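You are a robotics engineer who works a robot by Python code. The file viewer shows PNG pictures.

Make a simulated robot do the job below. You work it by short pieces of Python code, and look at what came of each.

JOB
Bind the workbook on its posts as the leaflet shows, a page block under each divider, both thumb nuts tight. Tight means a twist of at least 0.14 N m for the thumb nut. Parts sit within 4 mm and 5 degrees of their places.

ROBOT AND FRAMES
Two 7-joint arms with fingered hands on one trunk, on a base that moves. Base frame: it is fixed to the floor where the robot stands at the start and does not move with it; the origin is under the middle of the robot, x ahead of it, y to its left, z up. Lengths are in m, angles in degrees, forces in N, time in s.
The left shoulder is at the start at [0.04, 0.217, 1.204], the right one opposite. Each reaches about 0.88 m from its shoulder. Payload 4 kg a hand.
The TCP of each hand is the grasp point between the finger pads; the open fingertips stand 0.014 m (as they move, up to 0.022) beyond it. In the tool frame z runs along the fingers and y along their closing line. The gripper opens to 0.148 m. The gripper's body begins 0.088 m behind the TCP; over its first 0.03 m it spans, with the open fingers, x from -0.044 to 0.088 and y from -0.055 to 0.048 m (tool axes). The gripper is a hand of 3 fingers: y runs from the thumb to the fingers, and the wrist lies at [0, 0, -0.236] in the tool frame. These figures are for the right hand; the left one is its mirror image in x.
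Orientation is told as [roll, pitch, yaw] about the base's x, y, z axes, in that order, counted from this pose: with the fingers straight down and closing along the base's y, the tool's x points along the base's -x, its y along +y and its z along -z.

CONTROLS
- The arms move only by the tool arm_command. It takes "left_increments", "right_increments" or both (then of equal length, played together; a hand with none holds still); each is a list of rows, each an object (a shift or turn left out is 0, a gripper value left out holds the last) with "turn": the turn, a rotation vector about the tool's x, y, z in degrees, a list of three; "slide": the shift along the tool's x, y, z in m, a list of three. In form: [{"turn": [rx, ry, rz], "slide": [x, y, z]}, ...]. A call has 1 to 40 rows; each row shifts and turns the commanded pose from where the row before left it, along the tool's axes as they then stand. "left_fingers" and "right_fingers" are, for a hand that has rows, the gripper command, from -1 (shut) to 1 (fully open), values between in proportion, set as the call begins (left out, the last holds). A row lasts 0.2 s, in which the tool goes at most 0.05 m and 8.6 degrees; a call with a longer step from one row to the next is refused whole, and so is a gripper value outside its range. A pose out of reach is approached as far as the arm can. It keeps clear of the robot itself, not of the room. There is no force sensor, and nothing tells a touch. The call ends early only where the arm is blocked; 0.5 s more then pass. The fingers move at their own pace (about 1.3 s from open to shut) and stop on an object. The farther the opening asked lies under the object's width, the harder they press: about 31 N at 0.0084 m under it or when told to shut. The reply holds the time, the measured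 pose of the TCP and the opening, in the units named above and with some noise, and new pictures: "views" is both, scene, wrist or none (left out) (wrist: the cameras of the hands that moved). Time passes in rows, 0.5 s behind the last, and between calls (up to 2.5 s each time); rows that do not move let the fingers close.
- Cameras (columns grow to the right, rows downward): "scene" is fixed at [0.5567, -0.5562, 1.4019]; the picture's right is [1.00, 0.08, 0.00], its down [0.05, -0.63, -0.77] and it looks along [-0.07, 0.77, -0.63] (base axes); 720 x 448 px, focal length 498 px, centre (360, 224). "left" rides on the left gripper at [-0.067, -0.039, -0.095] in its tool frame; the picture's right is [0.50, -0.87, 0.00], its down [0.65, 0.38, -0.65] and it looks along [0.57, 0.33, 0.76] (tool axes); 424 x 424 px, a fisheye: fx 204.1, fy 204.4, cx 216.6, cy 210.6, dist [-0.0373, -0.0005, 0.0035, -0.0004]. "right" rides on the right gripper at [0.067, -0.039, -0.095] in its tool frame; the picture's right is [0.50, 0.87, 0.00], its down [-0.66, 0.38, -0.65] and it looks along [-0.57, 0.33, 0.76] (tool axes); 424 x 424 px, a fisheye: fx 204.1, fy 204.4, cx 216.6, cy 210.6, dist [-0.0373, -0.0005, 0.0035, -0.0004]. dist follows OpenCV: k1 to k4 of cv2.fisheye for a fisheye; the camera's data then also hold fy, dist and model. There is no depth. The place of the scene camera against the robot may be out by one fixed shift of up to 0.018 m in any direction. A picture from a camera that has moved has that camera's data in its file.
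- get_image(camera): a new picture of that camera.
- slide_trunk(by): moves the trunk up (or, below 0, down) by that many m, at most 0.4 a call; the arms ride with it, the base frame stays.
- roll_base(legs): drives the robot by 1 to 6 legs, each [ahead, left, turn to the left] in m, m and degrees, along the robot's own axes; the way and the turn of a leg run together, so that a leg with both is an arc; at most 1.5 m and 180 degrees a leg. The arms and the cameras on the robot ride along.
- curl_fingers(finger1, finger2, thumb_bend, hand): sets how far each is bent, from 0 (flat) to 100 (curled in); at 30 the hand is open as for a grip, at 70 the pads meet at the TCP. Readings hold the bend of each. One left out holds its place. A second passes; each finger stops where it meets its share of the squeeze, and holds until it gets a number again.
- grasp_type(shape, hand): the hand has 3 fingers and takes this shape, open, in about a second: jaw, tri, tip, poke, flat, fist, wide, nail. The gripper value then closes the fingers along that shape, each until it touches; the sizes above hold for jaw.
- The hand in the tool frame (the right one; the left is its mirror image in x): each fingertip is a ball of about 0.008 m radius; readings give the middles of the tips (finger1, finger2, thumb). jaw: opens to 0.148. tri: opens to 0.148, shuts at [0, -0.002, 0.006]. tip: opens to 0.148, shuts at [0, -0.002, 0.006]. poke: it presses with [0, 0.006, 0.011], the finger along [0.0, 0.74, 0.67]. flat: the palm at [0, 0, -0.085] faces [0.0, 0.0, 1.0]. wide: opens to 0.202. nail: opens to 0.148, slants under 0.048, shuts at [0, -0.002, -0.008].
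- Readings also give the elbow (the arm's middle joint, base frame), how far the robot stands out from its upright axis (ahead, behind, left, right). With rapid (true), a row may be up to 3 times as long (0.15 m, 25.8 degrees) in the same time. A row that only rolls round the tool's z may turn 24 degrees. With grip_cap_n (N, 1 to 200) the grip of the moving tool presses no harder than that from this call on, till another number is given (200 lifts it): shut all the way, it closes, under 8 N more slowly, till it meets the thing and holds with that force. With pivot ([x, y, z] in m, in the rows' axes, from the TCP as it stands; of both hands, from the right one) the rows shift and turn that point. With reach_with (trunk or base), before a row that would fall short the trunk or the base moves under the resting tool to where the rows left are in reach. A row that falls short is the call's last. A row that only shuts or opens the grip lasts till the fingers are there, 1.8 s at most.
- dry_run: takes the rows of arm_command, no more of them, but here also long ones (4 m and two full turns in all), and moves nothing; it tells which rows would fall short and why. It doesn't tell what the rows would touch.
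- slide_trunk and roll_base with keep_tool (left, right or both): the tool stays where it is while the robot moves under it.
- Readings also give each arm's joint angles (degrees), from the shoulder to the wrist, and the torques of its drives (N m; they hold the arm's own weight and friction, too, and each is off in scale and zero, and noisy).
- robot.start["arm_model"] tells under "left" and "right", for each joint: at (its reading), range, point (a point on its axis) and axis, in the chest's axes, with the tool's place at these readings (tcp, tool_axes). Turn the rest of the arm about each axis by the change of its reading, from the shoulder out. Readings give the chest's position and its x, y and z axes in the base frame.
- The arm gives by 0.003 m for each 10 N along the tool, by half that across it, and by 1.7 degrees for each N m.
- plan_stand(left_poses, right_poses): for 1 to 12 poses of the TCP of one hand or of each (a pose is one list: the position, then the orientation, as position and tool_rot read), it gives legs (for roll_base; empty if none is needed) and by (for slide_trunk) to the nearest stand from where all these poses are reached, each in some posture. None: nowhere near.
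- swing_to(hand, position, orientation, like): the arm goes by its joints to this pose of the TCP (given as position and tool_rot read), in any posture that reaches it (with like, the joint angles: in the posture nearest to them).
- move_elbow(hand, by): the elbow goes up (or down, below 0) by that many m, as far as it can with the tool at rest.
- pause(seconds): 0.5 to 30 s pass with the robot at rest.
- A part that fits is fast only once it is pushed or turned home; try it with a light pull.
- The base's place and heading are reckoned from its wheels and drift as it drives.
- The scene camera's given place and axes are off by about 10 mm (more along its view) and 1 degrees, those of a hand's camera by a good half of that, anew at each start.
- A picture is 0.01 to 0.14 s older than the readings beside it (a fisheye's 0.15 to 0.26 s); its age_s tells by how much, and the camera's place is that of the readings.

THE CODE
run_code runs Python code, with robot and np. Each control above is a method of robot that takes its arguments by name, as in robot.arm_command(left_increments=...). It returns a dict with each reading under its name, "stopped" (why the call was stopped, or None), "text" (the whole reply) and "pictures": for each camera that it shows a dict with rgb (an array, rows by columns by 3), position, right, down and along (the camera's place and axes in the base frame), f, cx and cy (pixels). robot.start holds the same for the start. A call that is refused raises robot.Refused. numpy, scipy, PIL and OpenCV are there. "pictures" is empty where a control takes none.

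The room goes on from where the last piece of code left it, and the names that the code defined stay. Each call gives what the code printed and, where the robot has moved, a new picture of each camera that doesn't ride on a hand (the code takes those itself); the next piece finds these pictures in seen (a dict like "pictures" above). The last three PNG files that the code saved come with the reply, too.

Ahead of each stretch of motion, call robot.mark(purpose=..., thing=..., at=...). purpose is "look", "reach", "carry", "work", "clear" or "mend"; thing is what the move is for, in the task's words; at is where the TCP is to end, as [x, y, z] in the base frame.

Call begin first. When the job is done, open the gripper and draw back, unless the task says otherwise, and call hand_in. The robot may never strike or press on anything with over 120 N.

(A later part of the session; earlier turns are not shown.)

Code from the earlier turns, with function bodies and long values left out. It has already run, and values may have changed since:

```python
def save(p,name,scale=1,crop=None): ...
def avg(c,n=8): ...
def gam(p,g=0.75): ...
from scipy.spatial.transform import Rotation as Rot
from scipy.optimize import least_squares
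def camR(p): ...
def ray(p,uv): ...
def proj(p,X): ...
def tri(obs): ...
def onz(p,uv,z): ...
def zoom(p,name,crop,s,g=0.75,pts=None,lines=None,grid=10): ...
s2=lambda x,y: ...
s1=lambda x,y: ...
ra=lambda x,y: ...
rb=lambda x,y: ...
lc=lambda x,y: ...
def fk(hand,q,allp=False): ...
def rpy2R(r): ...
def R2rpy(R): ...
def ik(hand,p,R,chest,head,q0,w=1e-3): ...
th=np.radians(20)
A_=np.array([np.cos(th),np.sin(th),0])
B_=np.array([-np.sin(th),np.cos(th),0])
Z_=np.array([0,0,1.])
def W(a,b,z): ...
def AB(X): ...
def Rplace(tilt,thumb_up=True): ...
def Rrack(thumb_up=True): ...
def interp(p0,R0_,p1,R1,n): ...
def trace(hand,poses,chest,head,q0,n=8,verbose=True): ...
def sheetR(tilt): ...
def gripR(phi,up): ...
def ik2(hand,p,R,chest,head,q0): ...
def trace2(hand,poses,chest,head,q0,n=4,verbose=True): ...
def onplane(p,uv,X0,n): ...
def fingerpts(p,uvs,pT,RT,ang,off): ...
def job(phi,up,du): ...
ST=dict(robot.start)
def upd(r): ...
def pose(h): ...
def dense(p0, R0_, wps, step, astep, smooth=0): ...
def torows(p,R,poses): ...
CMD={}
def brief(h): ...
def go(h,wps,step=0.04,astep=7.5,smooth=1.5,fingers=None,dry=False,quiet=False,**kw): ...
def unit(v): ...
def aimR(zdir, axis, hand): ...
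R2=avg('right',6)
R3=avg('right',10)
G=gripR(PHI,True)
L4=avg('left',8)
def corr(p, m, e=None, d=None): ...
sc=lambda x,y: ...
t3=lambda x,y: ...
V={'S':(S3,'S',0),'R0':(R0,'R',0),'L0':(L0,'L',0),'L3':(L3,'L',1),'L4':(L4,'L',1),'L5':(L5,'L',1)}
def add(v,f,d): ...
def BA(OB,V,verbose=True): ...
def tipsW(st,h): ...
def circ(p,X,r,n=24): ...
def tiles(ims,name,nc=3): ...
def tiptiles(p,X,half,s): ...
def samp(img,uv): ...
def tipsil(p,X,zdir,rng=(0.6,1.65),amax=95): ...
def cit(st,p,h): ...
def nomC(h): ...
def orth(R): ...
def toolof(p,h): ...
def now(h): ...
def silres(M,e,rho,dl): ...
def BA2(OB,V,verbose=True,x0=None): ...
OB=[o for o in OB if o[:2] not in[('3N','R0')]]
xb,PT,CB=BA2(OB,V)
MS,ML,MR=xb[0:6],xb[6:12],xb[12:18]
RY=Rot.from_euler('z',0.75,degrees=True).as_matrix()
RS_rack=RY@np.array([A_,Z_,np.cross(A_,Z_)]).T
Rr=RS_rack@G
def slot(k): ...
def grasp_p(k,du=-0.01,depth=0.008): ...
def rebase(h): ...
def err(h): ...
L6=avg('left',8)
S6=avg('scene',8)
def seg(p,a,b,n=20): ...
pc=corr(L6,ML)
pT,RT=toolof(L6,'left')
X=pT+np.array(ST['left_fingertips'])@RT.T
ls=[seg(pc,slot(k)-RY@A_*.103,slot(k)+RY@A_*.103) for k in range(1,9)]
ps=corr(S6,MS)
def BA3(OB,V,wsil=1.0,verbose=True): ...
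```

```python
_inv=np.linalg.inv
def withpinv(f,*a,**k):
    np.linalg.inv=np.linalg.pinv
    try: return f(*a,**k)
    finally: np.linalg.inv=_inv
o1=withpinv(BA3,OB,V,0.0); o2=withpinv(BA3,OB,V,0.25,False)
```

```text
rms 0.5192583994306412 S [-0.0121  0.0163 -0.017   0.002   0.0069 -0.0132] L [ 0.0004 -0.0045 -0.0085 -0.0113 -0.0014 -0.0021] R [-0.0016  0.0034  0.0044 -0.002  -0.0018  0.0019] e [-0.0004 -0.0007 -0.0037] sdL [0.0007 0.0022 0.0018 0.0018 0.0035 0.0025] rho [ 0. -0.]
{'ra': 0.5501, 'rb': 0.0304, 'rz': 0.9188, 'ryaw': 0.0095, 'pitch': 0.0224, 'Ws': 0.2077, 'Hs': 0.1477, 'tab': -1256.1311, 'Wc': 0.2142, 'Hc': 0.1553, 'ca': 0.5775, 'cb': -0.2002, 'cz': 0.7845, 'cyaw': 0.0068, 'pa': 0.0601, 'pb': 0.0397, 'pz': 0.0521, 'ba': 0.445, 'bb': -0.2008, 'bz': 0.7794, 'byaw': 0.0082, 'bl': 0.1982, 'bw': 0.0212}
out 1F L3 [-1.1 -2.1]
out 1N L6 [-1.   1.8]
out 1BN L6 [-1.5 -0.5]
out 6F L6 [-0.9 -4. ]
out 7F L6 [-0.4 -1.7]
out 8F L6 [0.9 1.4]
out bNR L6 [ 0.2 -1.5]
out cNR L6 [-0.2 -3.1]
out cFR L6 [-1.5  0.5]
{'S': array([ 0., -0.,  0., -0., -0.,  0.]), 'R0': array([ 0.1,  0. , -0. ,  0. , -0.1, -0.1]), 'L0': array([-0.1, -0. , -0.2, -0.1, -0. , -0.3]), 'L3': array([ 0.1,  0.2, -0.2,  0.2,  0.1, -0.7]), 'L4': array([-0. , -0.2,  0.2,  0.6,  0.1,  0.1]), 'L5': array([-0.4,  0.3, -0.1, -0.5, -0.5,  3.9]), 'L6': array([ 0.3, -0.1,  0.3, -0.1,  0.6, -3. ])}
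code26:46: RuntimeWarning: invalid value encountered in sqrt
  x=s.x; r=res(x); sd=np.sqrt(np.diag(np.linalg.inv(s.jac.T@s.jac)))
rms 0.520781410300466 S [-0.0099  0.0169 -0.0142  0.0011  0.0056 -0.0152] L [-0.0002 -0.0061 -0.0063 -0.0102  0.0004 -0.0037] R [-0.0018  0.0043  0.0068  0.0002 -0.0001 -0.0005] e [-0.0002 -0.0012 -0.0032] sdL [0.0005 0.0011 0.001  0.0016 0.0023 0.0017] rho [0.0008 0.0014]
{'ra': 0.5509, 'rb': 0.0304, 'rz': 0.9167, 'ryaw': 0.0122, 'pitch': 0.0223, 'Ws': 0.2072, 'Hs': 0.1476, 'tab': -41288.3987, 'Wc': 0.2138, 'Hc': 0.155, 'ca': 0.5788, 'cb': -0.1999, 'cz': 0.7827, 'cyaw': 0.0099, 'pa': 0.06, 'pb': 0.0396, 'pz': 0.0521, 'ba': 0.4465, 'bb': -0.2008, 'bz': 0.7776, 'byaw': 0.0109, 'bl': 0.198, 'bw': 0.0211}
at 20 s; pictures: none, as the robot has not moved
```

```python
xb=(o1[0][:21]+o2[0][:21])/2; MS,ML,MR=xb[0:6],xb[6:12],xb[12:18]
GEO={k:(o1[3][k]+o2[3][k])/2 for k in o1[3]}; PT={k:(o1[1][k]+o2[1][k])/2 for k in o1[1]}
pT,RT=toolof(L6,'left'); pc=corr(L6,ML); ps=corr(S6,MS)
print('near finger'); fingerpts(pc,[(168.5,190.5),(127.3,221.7)],pT,RT,150,0.009)
print('thumb'); fingerpts(pc,[(267.3,196.8),(321,220.5)],pT,RT,270,0.009)
sb=lambda x,y:np.array([300+x/8-.5,70+y/8-.5])
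print('scene near'); fingerpts(ps,[sb(466,661),sb(371,600)],pT,RT,150,0.009)
print('scene far'); fingerpts(ps,[sb(660,555),sb(667,438)],pT,RT,30,0.009)
print('open'); pT4,RT4=toolof(L4,'left'); fingerpts(corr(L4,ML),[t3(278,502),t3(247,657)],pT4,RT4,150,0.009); fingerpts(corr(L4,ML),[t3(1031,504),t3(1055,657)],pT4,RT4,270,0.009)
RY=Rot.from_rotvec([0,0,GEO['ryaw']]).as_matrix(); RS_rack=RY@np.array([A_,Z_,np.cross(A_,Z_)]).T
def slot(k): return W(GEO['ra'],GEO['rb'],GEO['rz'])+RY@B_*GEO['pitch']*(k-3)
chest=np.array(ST['chest position'])
for phi in [0,8,15]:
    G_=gripR(phi,True); R_=RS_rack@G_; P_=sheetR(12)@G_
    print(phi)
    trace2('left',[(W(.54,.03,.918),R_),(W(.54,.03,1.08),R_),(W(.50,-.19,.92),P_),(W(.51,-.19,.83),P_),(W(.47,-.19,.87),P_),(W(.54,.2,1.0),R_),(W(.54,.3,.918),R_),(W(.54,.3,1.08),R_)],chest,19.9,ST['left_joint angles'],n=6)
    go('left',[(W(.54,.03,.918),R_),(W(.54,.03,1.08),R_),(W(.50,-.19,.92),P_),(W(.51,-.19,.83),P_)],dry=True)
```

```text
near finger
  r,z 0.0343 -0.0116
  r,z 0.0474 -0.0419
thumb
  r,z 0.0348 -0.0172
  r,z 0.0537 -0.0443
scene near
  r,z 0.0325 -0.0106
  r,z 0.0458 -0.0407
scene far
  r,z 0.0338 -0.011
  r,z 0.0476 -0.0411
open
  r,z 0.0767 -0.0189
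  r,z 0.0654 -0.0499
  r,z 0.0777 -0.0195
  r,z 0.0656 -0.0496
0
[0.54  0.03  0.918] [  45.    2.   20.   67.   43. -143.  -54.] 0.0 20 elbow [ 0.28 -0.06  1.09] wrist [0.54 0.03 1.15]
[0.54 0.03 1.08] [  74.  -17.   62.   76.  -16. -138.  -88.] 0.0 6 elbow [ 0.35 -0.16  1.24] wrist [0.54 0.03 1.32]
[ 0.5  -0.19  0.92] [ 18.  25. -63. 103. -29. -73. -75.] 0.0 4 elbow [0.13 0.05 1.  ] wrist [ 0.27 -0.19  0.97]
[ 0.51 -0.19  0.83] [ 18.  20. -66.  81. -44. -64. -59.] 0.0 43 elbow [0.13 0.02 0.99] wrist [ 0.28 -0.19  0.88]
[ 0.47 -0.19  0.87] [ 14.  24. -65.  96. -39. -71. -67.] 0.0 44 elbow [0.1  0.04 0.99] wrist [ 0.24 -0.19  0.92]
[0.54 0.2  1.  ] [  57.   26.   10.   49.   60. -141.  -60.] 0.0 18 elbow [0.3  0.08 1.17] wrist [0.54 0.2  1.24]
[0.54  0.3   0.918] [  62.   37.   -5.   22.   50. -104.  -90.] 0.047 20 elbow [0.28 0.13 1.21] wrist [0.51 0.29 1.17]
[0.54 0.3  1.08] [  78.   39.  -10.   22.   59. -125.  -79.] 0.04 20 elbow [0.29 0.14 1.29] wrist [0.52 0.3  1.32]
27 every row is in reach
left fingertips at the last pose, as now bent (base frame): [[0.544, 0.01, 0.822], [0.554, -0.016, 0.822], [0.554, -0.001, 0.847]]
8
[0.54  0.03  0.918] [  40.   27.  -22.   77.   78. -125.  -33.] 0.0 21 elbow [0.24 0.07 1.09] wrist [0.51 0.03 1.15]
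[0.54 0.03 1.08] [  79.   48.  -73.   86.  114. -112.  -17.] 0.0 43 elbow [0.27 0.17 1.28] wrist [0.51 0.03 1.31]
[ 0.5  -0.19  0.92] [ 43.  33. -99. 104. -18. -86. -46.] 0.0 26 elbow [0.22 0.09 1.08] wrist [ 0.27 -0.16  0.97]
[ 0.51 -0.19  0.83] [ 34.  27. -94.  82. -34. -73. -40.] 0.0 43 elbow [0.19 0.05 1.04] wrist [ 0.28 -0.16  0.88]
[ 0.47 -0.19  0.87] [ 31.  32. -91.  98. -30. -79. -48.] 0.0 46 elbow [0.17 0.08 1.04] wrist [ 0.24 -0.16  0.92]
[0.54 0.2  1.  ] [  59.   51.  -47.   62.   99. -108.  -52.] 0.0 30 elbow [0.23 0.19 1.21] wrist [0.51 0.2  1.23]
[0.54  0.3   0.918] [ 59.  41. -26.  25.  73. -94. -90.] 0.015 23 elbow [0.26 0.15 1.2 ] wrist [0.5  0.29 1.16]
[0.54 0.3  1.08] [  92.   16.  147.    2.  164. -138.  -60.] 0.951 0 elbow [0.35 0.03 1.31] wrist [0.62 0.1  1.34]
26 every row is in reach
left fingertips at the last pose, as now bent (base frame): [[0.547, 0.01, 0.822], [0.552, -0.017, 0.823], [0.554, -0.002, 0.848]]
15
[0.54  0.03  0.918] [  35.   28.  -18.   85.   72. -119.  -35.] 0.0 22 elbow [0.22 0.08 1.07] wrist [0.48 0.03 1.15]
[0.54 0.03 1.08] [  73.   51.  -66.   94.  105. -109.  -15.] 0.0 46 elbow [0.25 0.18 1.26] wrist [0.48 0.03 1.31]
[ 0.5  -0.19  0.92] [ 41.  37. -95. 104. -27. -72. -50.] 0.0 23 elbow [0.21 0.11 1.09] wrist [ 0.28 -0.13  0.97]
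[ 0.51 -0.19  0.83] [ 34.  30. -93.  82. -43. -63. -38.] 0.0 43 elbow [0.19 0.07 1.05] wrist [ 0.29 -0.13  0.88]
[ 0.47 -0.19  0.87] [ 31.  35. -91.  98. -38. -68. -47.] 0.0 46 elbow [0.17 0.1  1.05] wrist [ 0.25 -0.13  0.92]
[0.54 0.2  1.  ] [ 60.  58. -56.  71.  98. -92. -53.] 0.0 29 elbow [0.2  0.21 1.23] wrist [0.48 0.2  1.23]
[0.54  0.3   0.918] [ 58.  49. -51.  33.  95. -79. -89.] 0.0 31 elbow [0.23 0.18 1.2 ] wrist [0.48 0.3  1.15]
[0.54 0.3  1.08] [  71.   57.  -51.   50.  103. -104.  -69.] 0.0 37 elbow [0.22 0.21 1.27] wrist [0.48 0.3  1.31]
25 every row is in reach
left fingertips at the last pose, as now bent (base frame): [[0.548, 0.01, 0.821], [0.551, -0.018, 0.822], [0.555, -0.003, 0.847]]
at 20 s; pictures: scene
```

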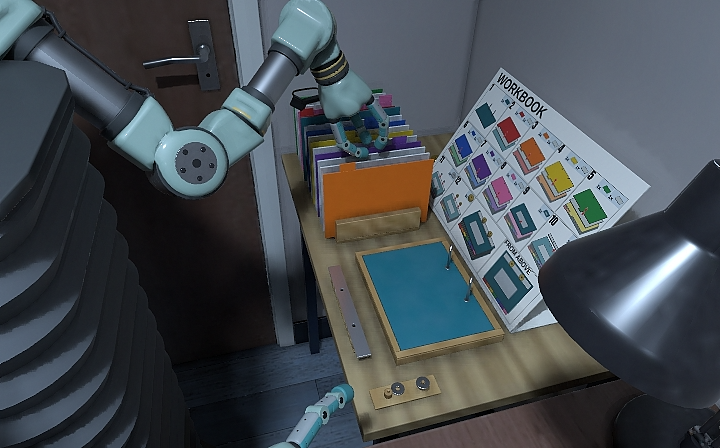

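```python
L6=avg('left',30)
zoom(L6,'a.png',(130,0,250,90),10,0.4)
zoom(R3,'b.png',(215,205,305,295),12,0.6)
zoom(R2,'c.png',(230,200,345,305),10,0.6)
```

```text
at 20 s; pictures: a.png, b.png, c.png
```

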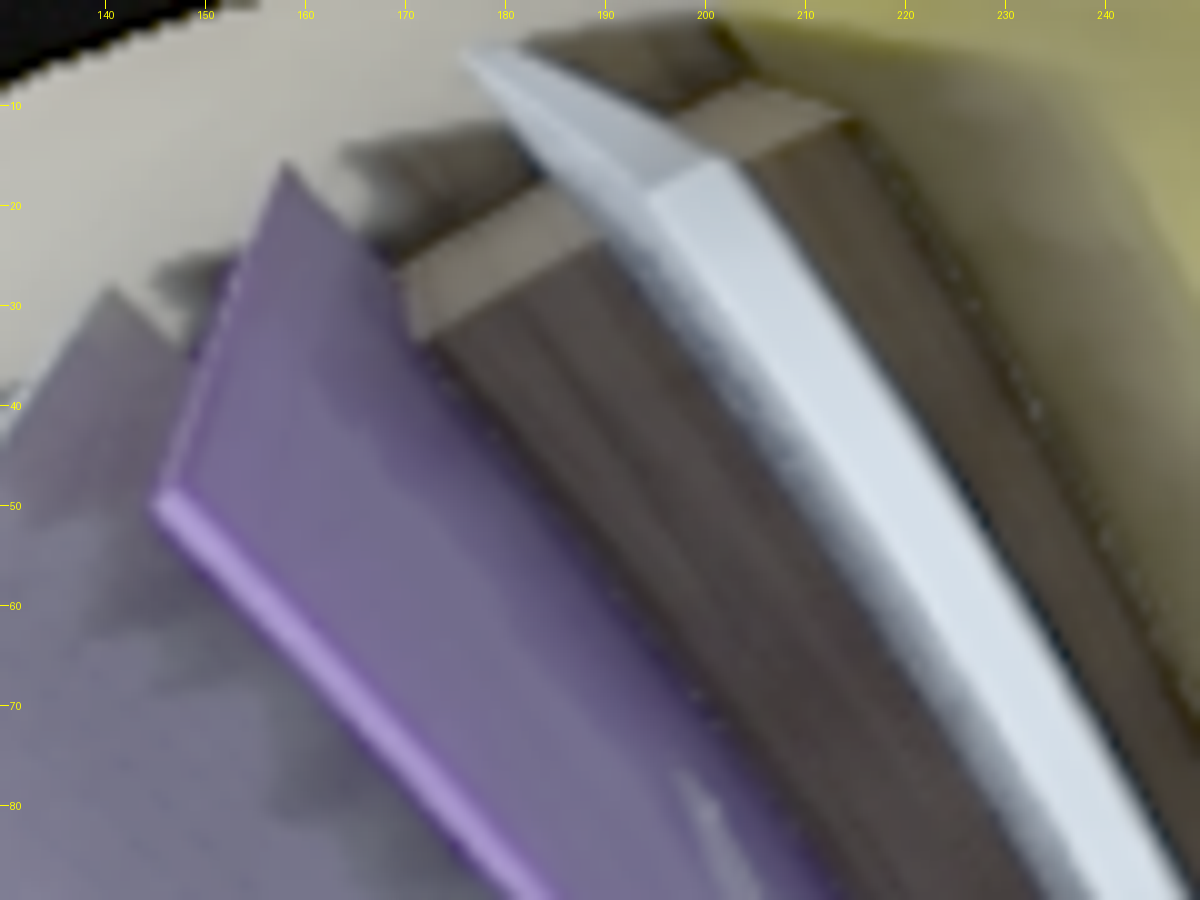

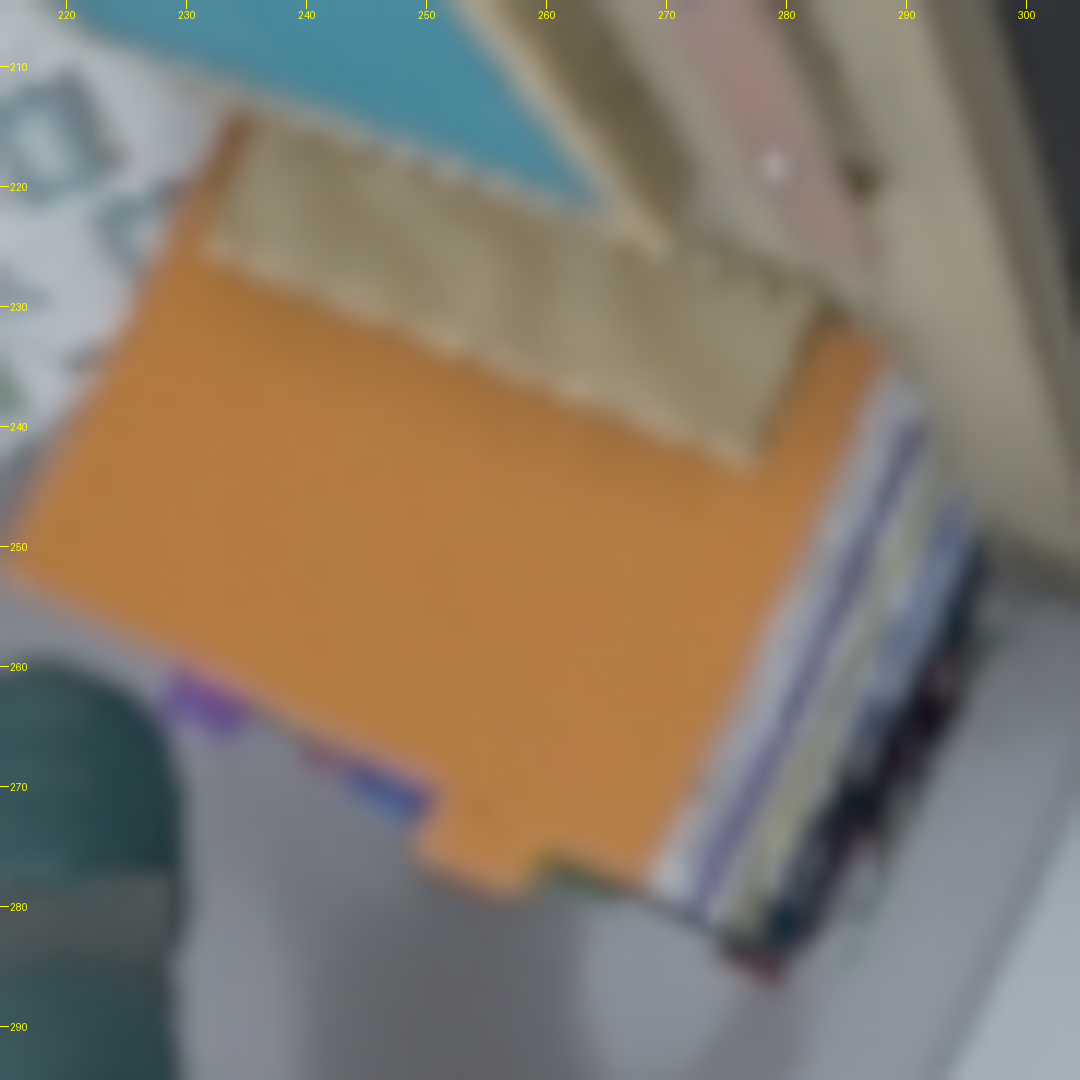

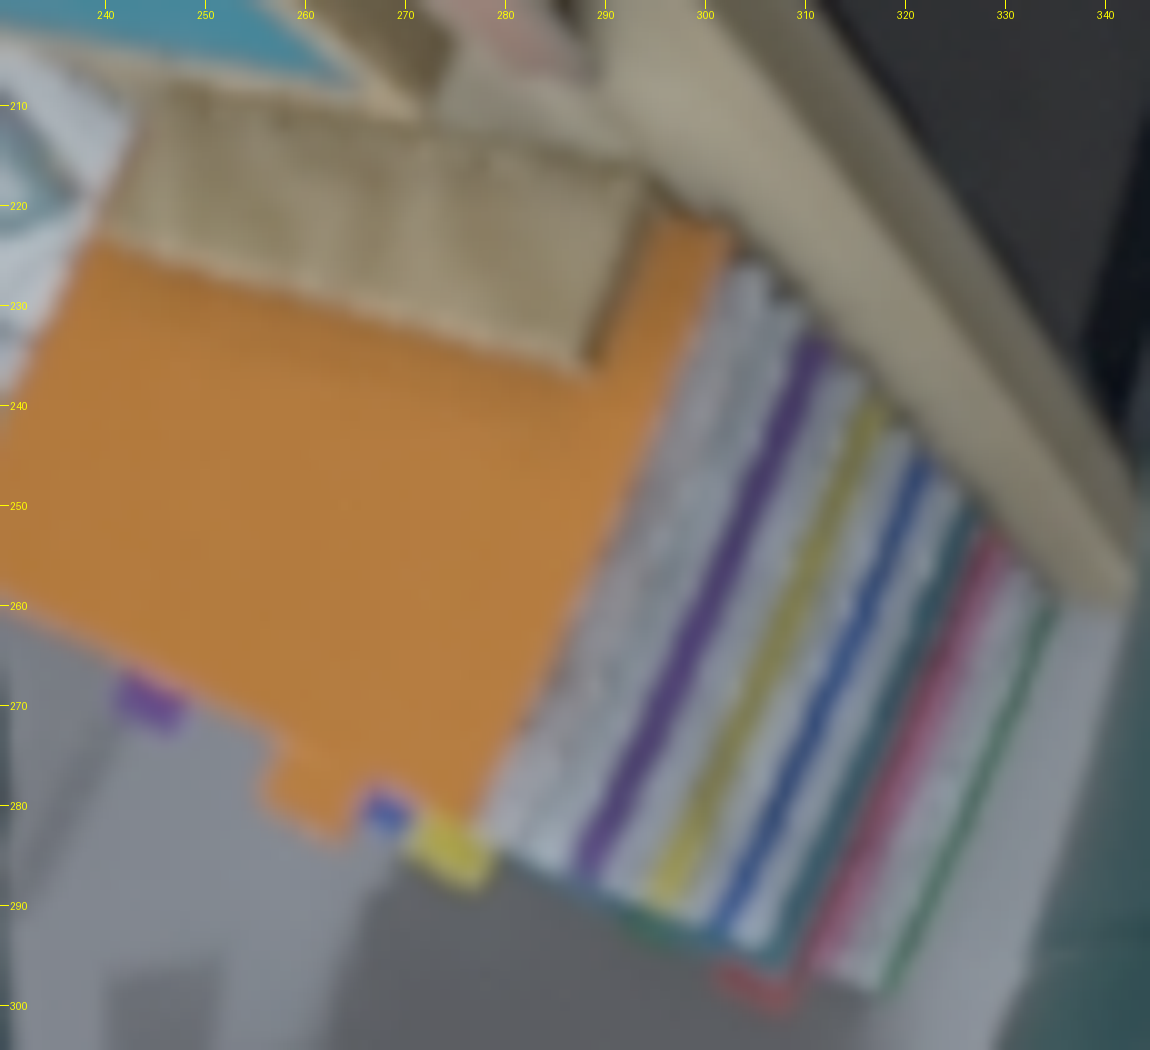

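```python
PIN=np.array([0,-0.0036,0.006])
def rackpose(k,du=0.,depth=0.004,phi=0.,lam=5.,db=0.):
    R=Rot.from_rotvec(RY@A_*np.radians(lam)).as_matrix()@RS_rack@gripR(phi,True)
    return slot(k)+RY@A_*du+RY@B_*db-Z_*depth-R@PIN,R
def resync(h):
    # what the arm has really reached is taken as the commanded pose (only when it touches nothing)
    CMD[h]=now(h)
resync('left')
go('left',[rackpose(3,-0.005,-0.011)],step=0.01,astep=5,smooth=2,fingers=-0.875)
print(ST['left_fingertips'],ST['left_bend'])
```

```text
t 22.1 left ab [0.5453 0.0257 0.9361] gap 0.0099 q [49.7, -8.0, 34.1, 70.6, 14.8, -136.5, -69.6] elbow [ 0.3  -0.12  1.1 ] chest z 1.3196 stopped None | err mm [-0.3 -0.6  1.7] deg [-0.1   0.2   0.08]
[[-0.011, 0.0054, 0.0044], [0.0112, 0.0065, 0.0048], [0.0007, -0.0115, 0.0066]] [68.0, 68.0, 68.0]
at 22 s; pictures: scene
```

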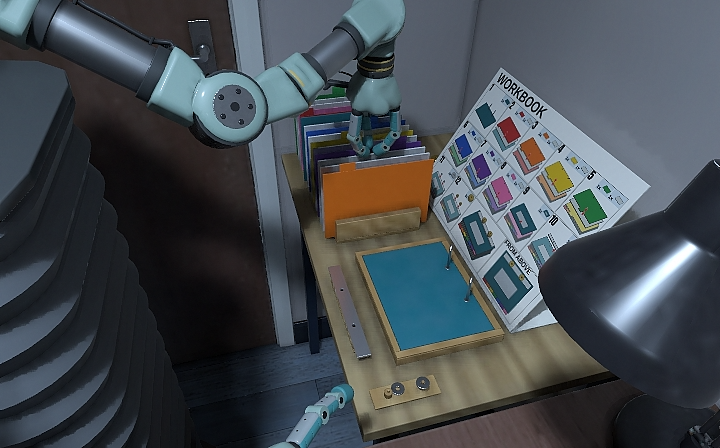

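```python
def rackview(ks=range(1,9),crop=(120,110,310,270),scrop=(320,90,420,190)):
    err('left')
    L=avg('left',8); S=avg('scene',8)
    pc=corr(L,ML); pT,RT=toolof(L,'left'); X=pT+np.array(ST['left_fingertips'])@RT.T
    print('tips',AB(X))
    ls=[seg(pc,slot(k)-RY@A_*.1037,slot(k)+RY@A_*.1037) for k in ks]
    zoom(pc,'a.png',(0,0,424,424),3,0.6,lines=ls+[circ(pc,x,.008) for x in X],grid=20)
    ps=corr(S,MS)
    zoom(ps,'b.png',scrop,10,0.7,lines=[circ(ps,x,.008) for x in X],pts=[proj(ps,slot(k)+RY@A_*s) for k in ks for s in(-.1037,.1037)])
    zoom(pc,'c.png',crop,6,0.6)
    return L,S
L7,S7=rackview()
```

```text
settled err mm [-1.6  0.7  1.1] deg [-0.07  0.14  0.04]
tips [[0.533  0.0218 0.9307]
 [0.5552 0.021  0.9302]
 [0.5445 0.039  0.93  ]]
at 22 s; pictures: a.png, b.png, c.png
```

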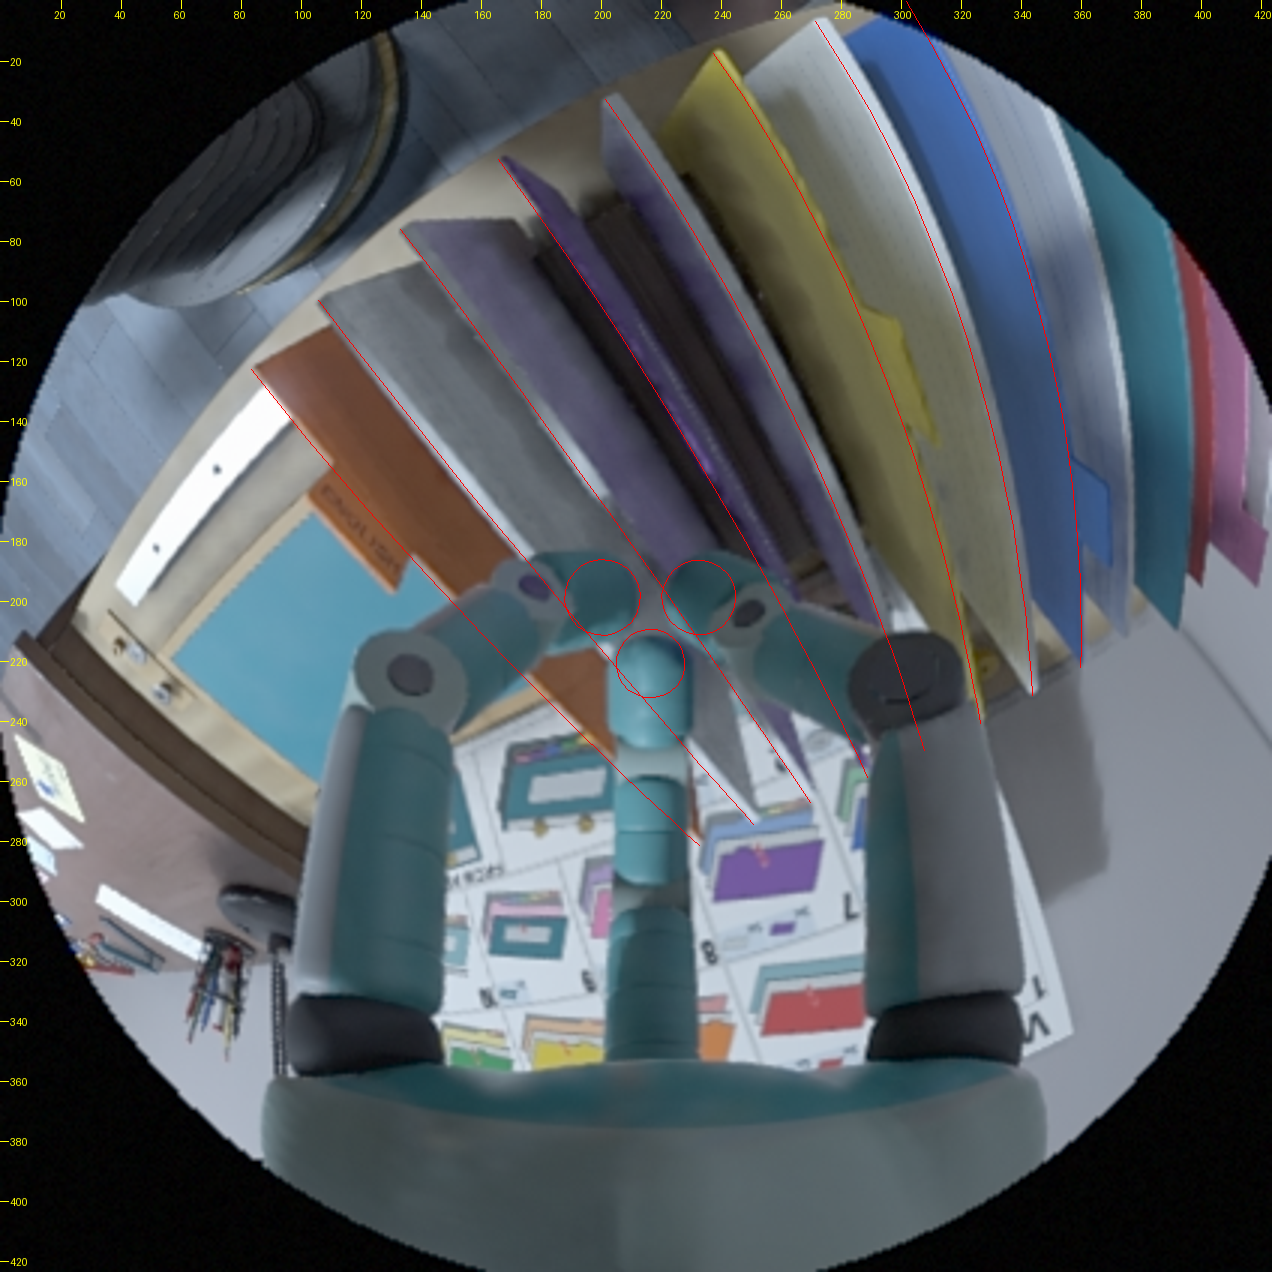

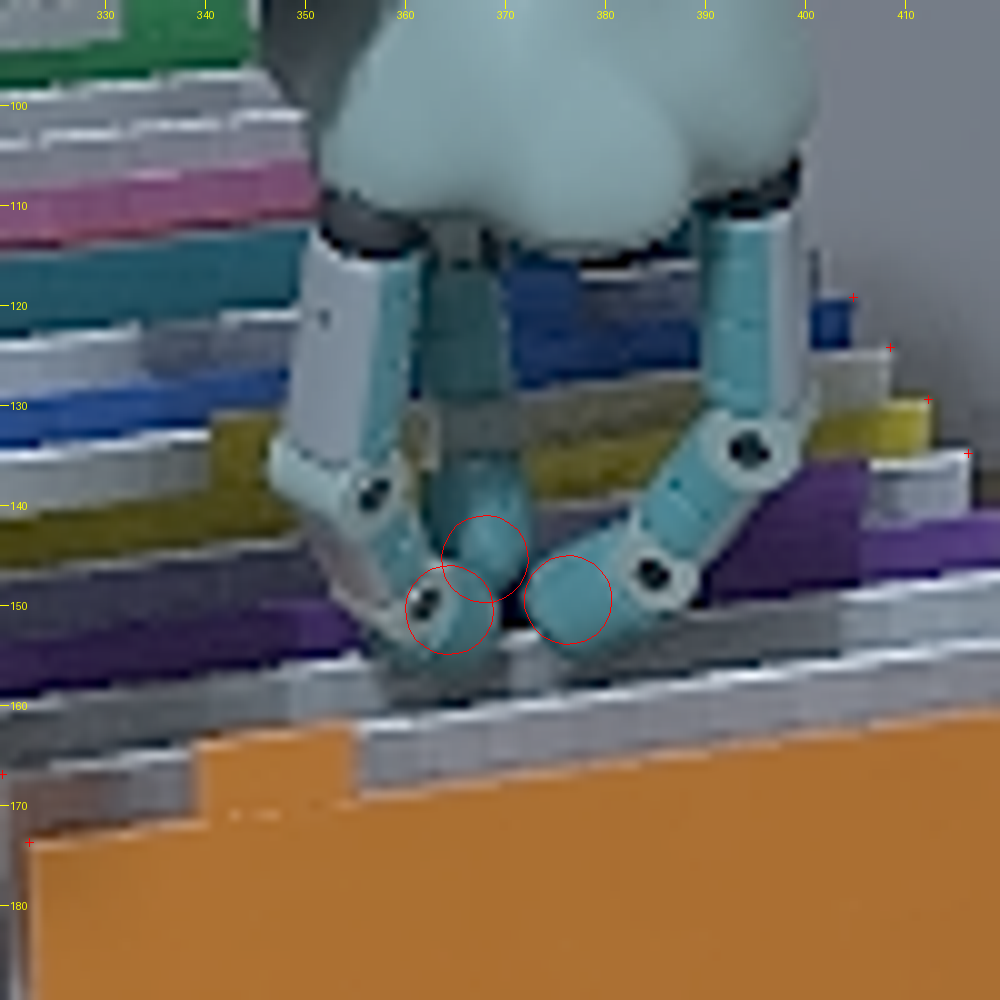

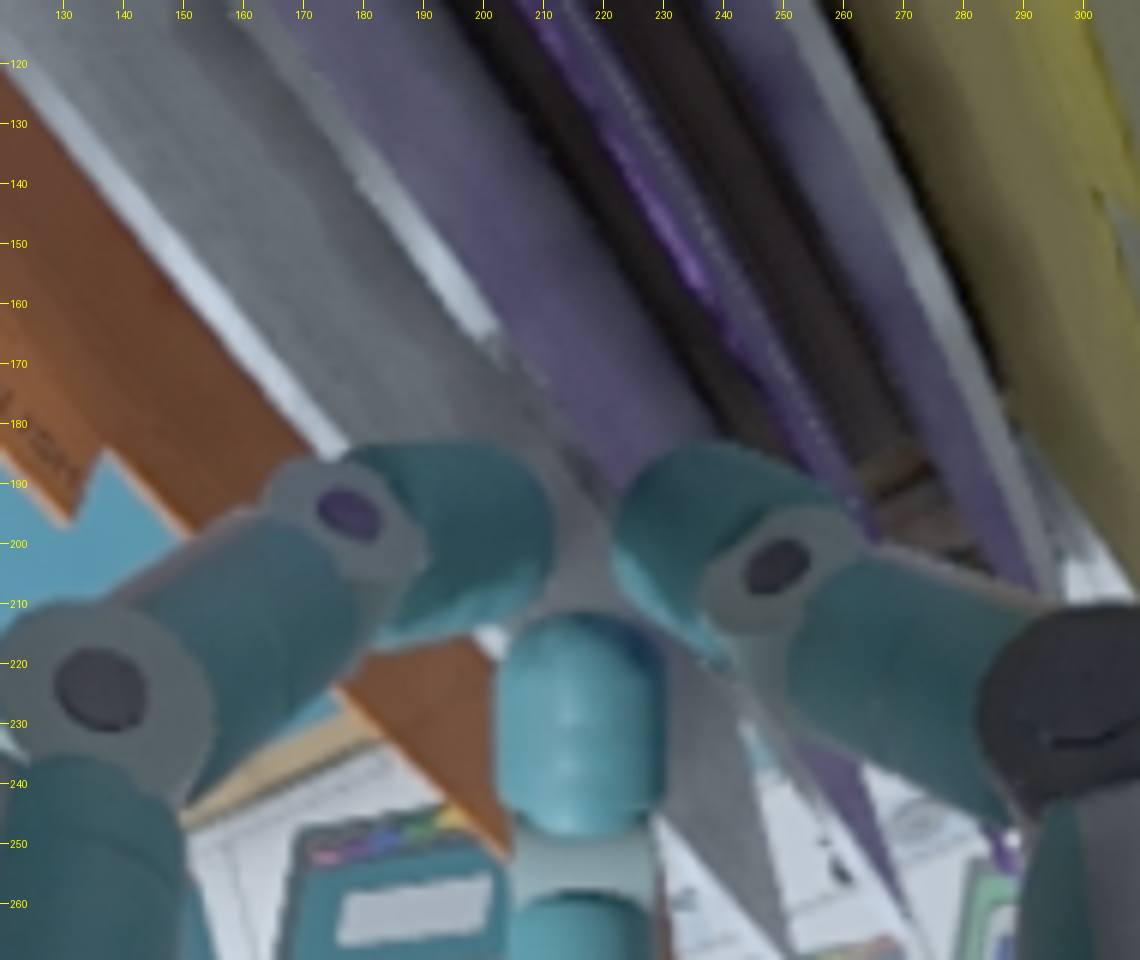

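```python
tq0=np.array(ST['left_joint torques'])
p,R=CMD['left']
go('left',[(p+W(0,0.0005,-0.017),R)],step=0.004,smooth=1)
print(ST['left_fingertips'],ST['left_bend'],np.array(ST['left_joint torques'])-tq0)
```

```text
t 23.8 left ab [0.5452 0.0267 0.9186] gap 0.0099 q [48.3, -6.9, 32.7, 68.6, 15.0, -133.2, -69.9] elbow [ 0.29 -0.11  1.1 ] chest z 1.3196 stopped None | err mm [-0.3 -0.   1.2] deg [-0.    0.2   0.08]
[[-0.011, 0.0054, 0.0044], [0.0112, 0.0065, 0.0048], [0.0007, -0.0115, 0.0066]] [68.0, 68.0, 68.0] [-1.   -1.    0.51  0.28  0.08  0.13 -0.03]
at 24 s; pictures: scene
```

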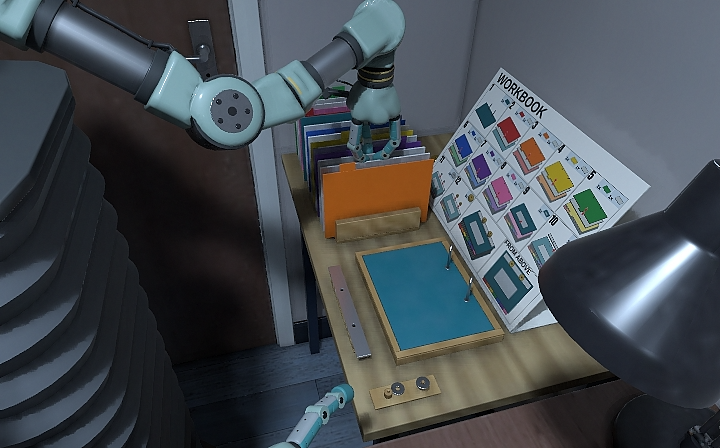

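```python
L8,S8=rackview()
```

```text
settled err mm [-0.3  0.2  1.3] deg [-0.05  0.07  0.06]
tips [[0.5343 0.0218 0.9139]
 [0.5565 0.021  0.9134]
 [0.5458 0.0389 0.9131]]
at 24 s; pictures: a.png, b.png, c.png
```

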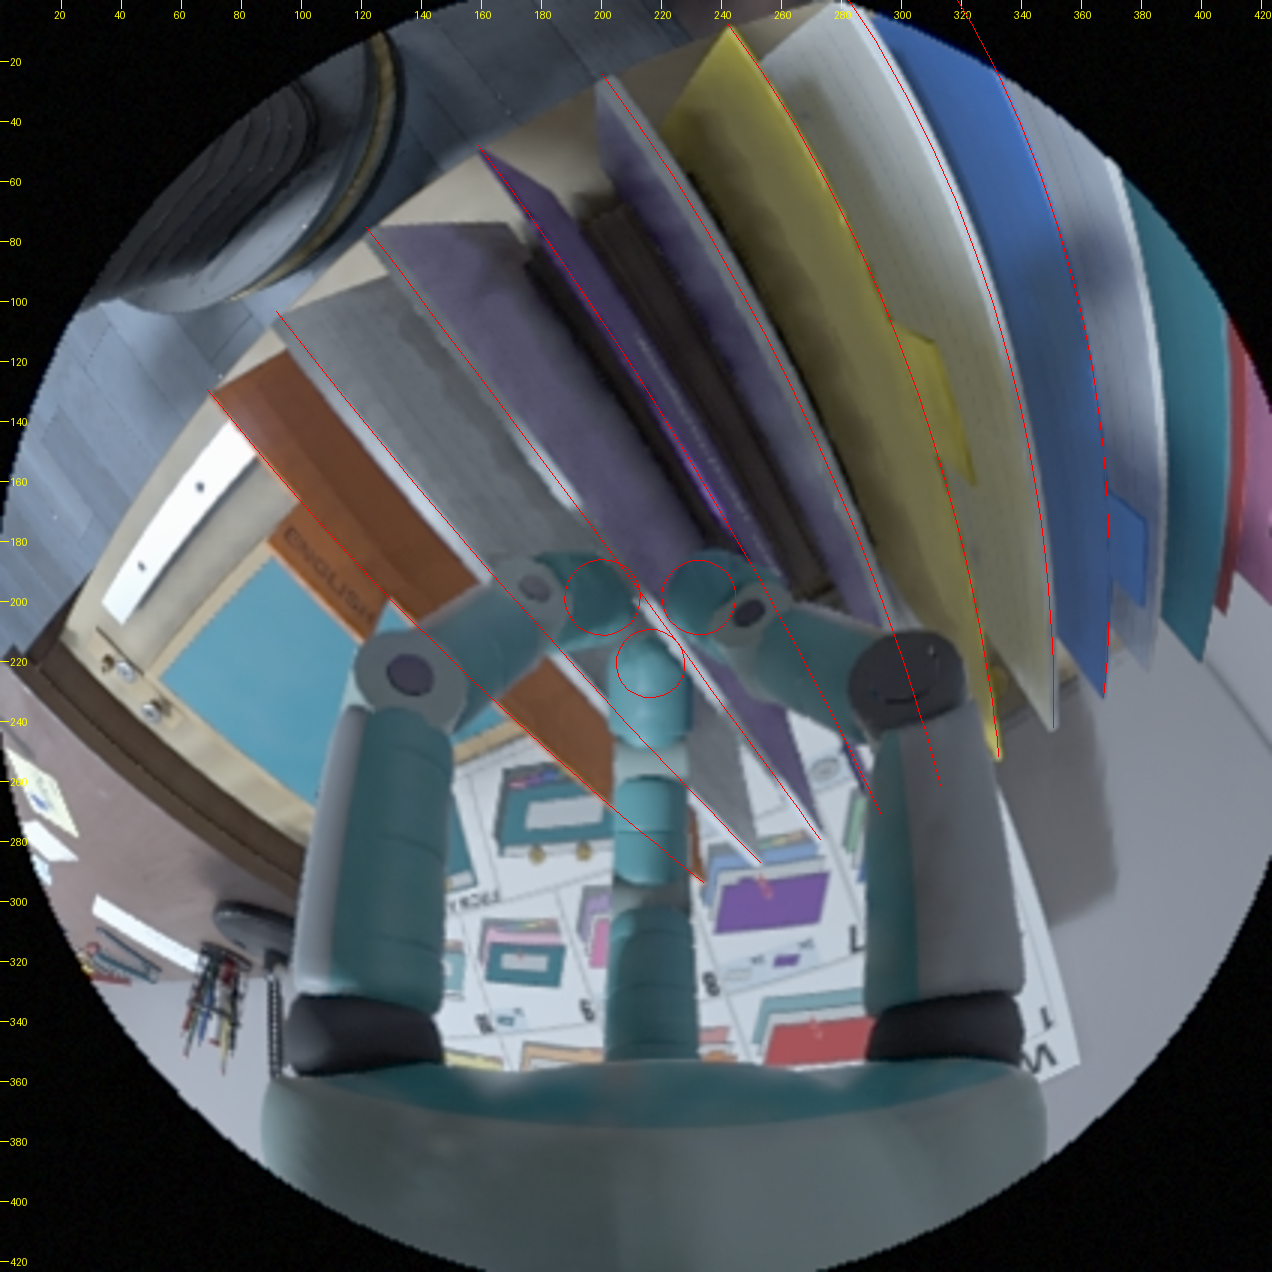

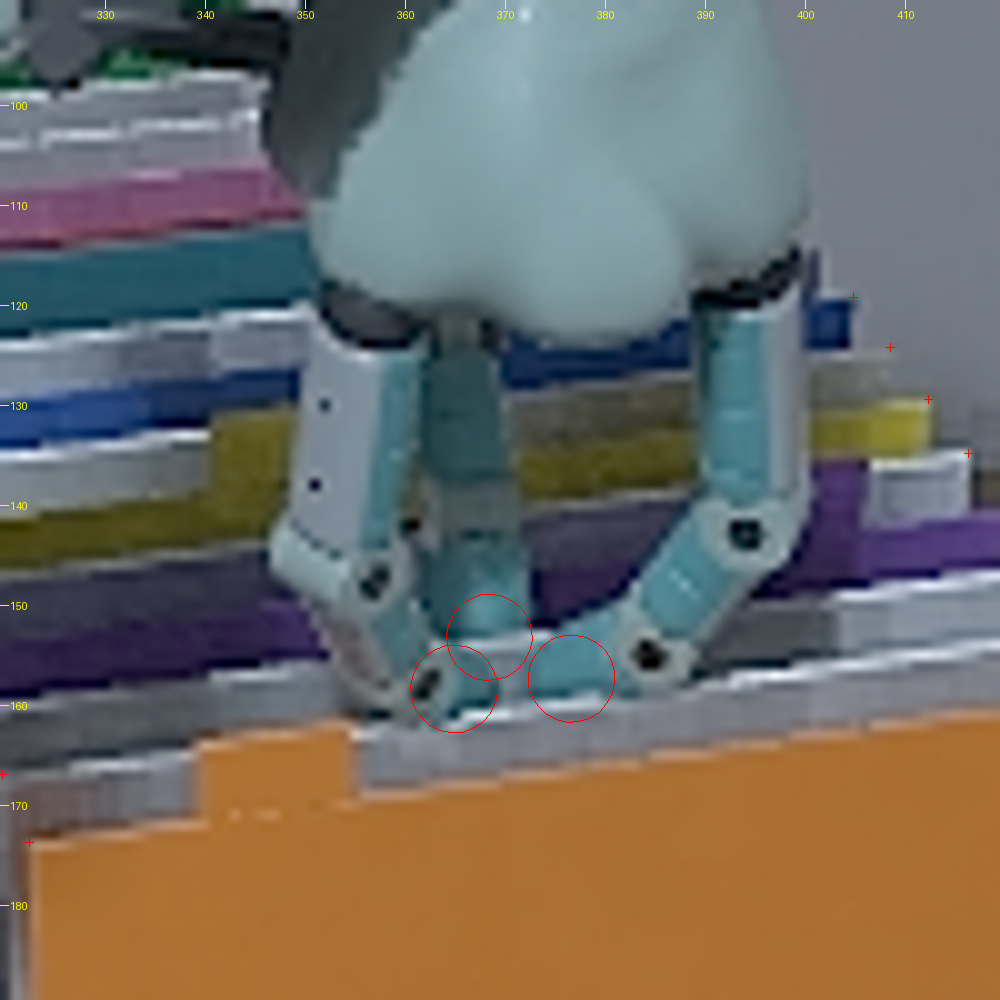

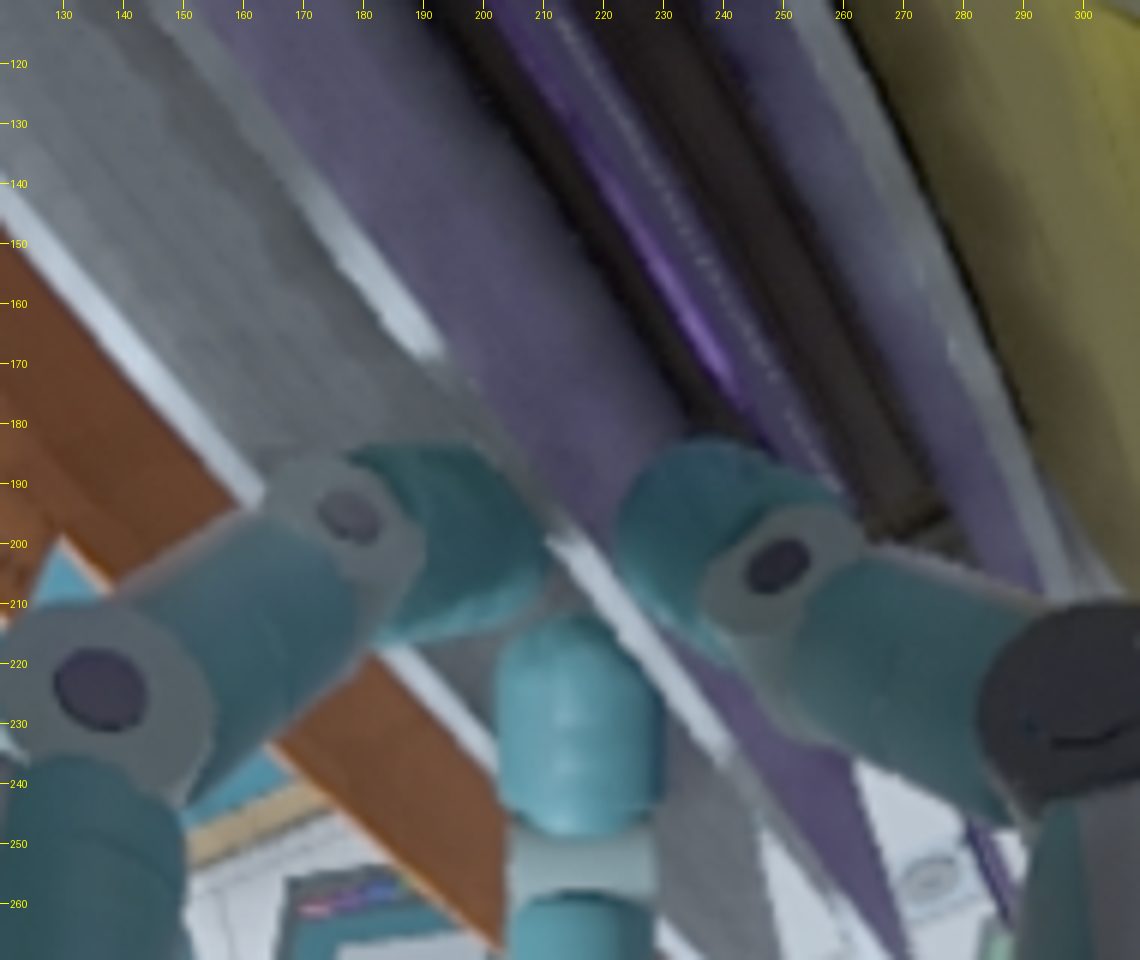

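```python
def grip(h,v,**kw):
    r=upd(robot.arm_command(**{h+'_increments':[{'slide':[0,0,0]}],h+'_fingers':float(v)},**kw)); brief(h); print('   tips',ST[h+'_fingertips'],ST[h+'_bend'],'tq',ST[h+'_joint torques']); return r
p,R=CMD['left']
go('left',[(p+W(0,0,-0.002),R)],step=0.004,smooth=0)
print(ST['left_fingertips'],np.array(ST['left_joint torques'])-tq0)
grip('left',-1)
```

```text
t 24.6 left ab [0.5461 0.0274 0.918 ] gap 0.0099 q [48.2, -6.8, 32.6, 68.4, 15.0, -132.9, -69.9] elbow [ 0.3  -0.11  1.1 ] chest z 1.3196 stopped None | err mm [0.6 0.6 2.6] deg [-0.    0.2   0.08]
[[-0.0106, 0.0056, 0.0064], [0.0112, 0.0065, 0.0048], [0.0007, -0.0115, 0.0066]] [-0.97 -0.91  0.9   0.16  0.06 -0.06 -0.05]
t 25.9 left ab [0.5457 0.0262 0.9167] gap 0.0039 q [48.2, -6.9, 32.8, 68.5, 15.2, -133.0, -69.9] elbow [ 0.3  -0.11  1.1 ] chest z 1.3196 stopped None | err mm [ 0.1 -0.5  1.3] deg [-0.2   0.1  -0.02]
   tips [[-0.0041, 0.0053, 0.0051], [0.0051, 0.0049, 0.0039], [-0.0002, -0.0089, 0.0054]] [71.0, 71.0, 69.0] tq [18.81, 1.56, -0.98, 4.89, -0.55, -0.08, -0.05]
at 26 s; pictures: scene
```

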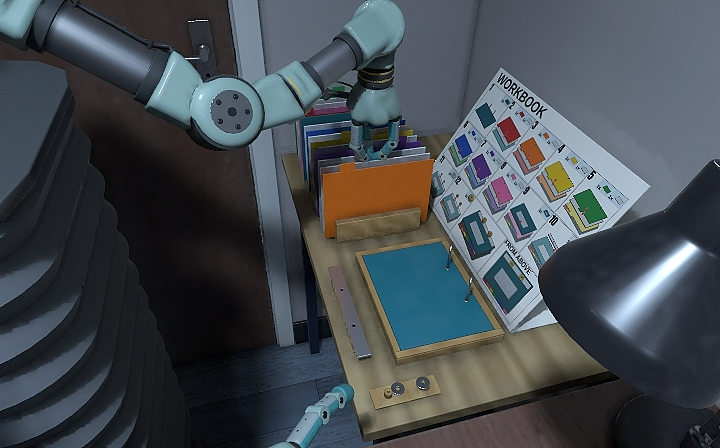

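```python
L9,S9=rackview()
```

```text
settled err mm [-0.1 -0.4  0.5] deg [-0.26  0.14  0.03]
tips [[0.5414 0.0215 0.9104]
 [0.5506 0.0219 0.9116]
 [0.5451 0.0357 0.9113]]
at 26 s; pictures: a.png, b.png, c.png
```

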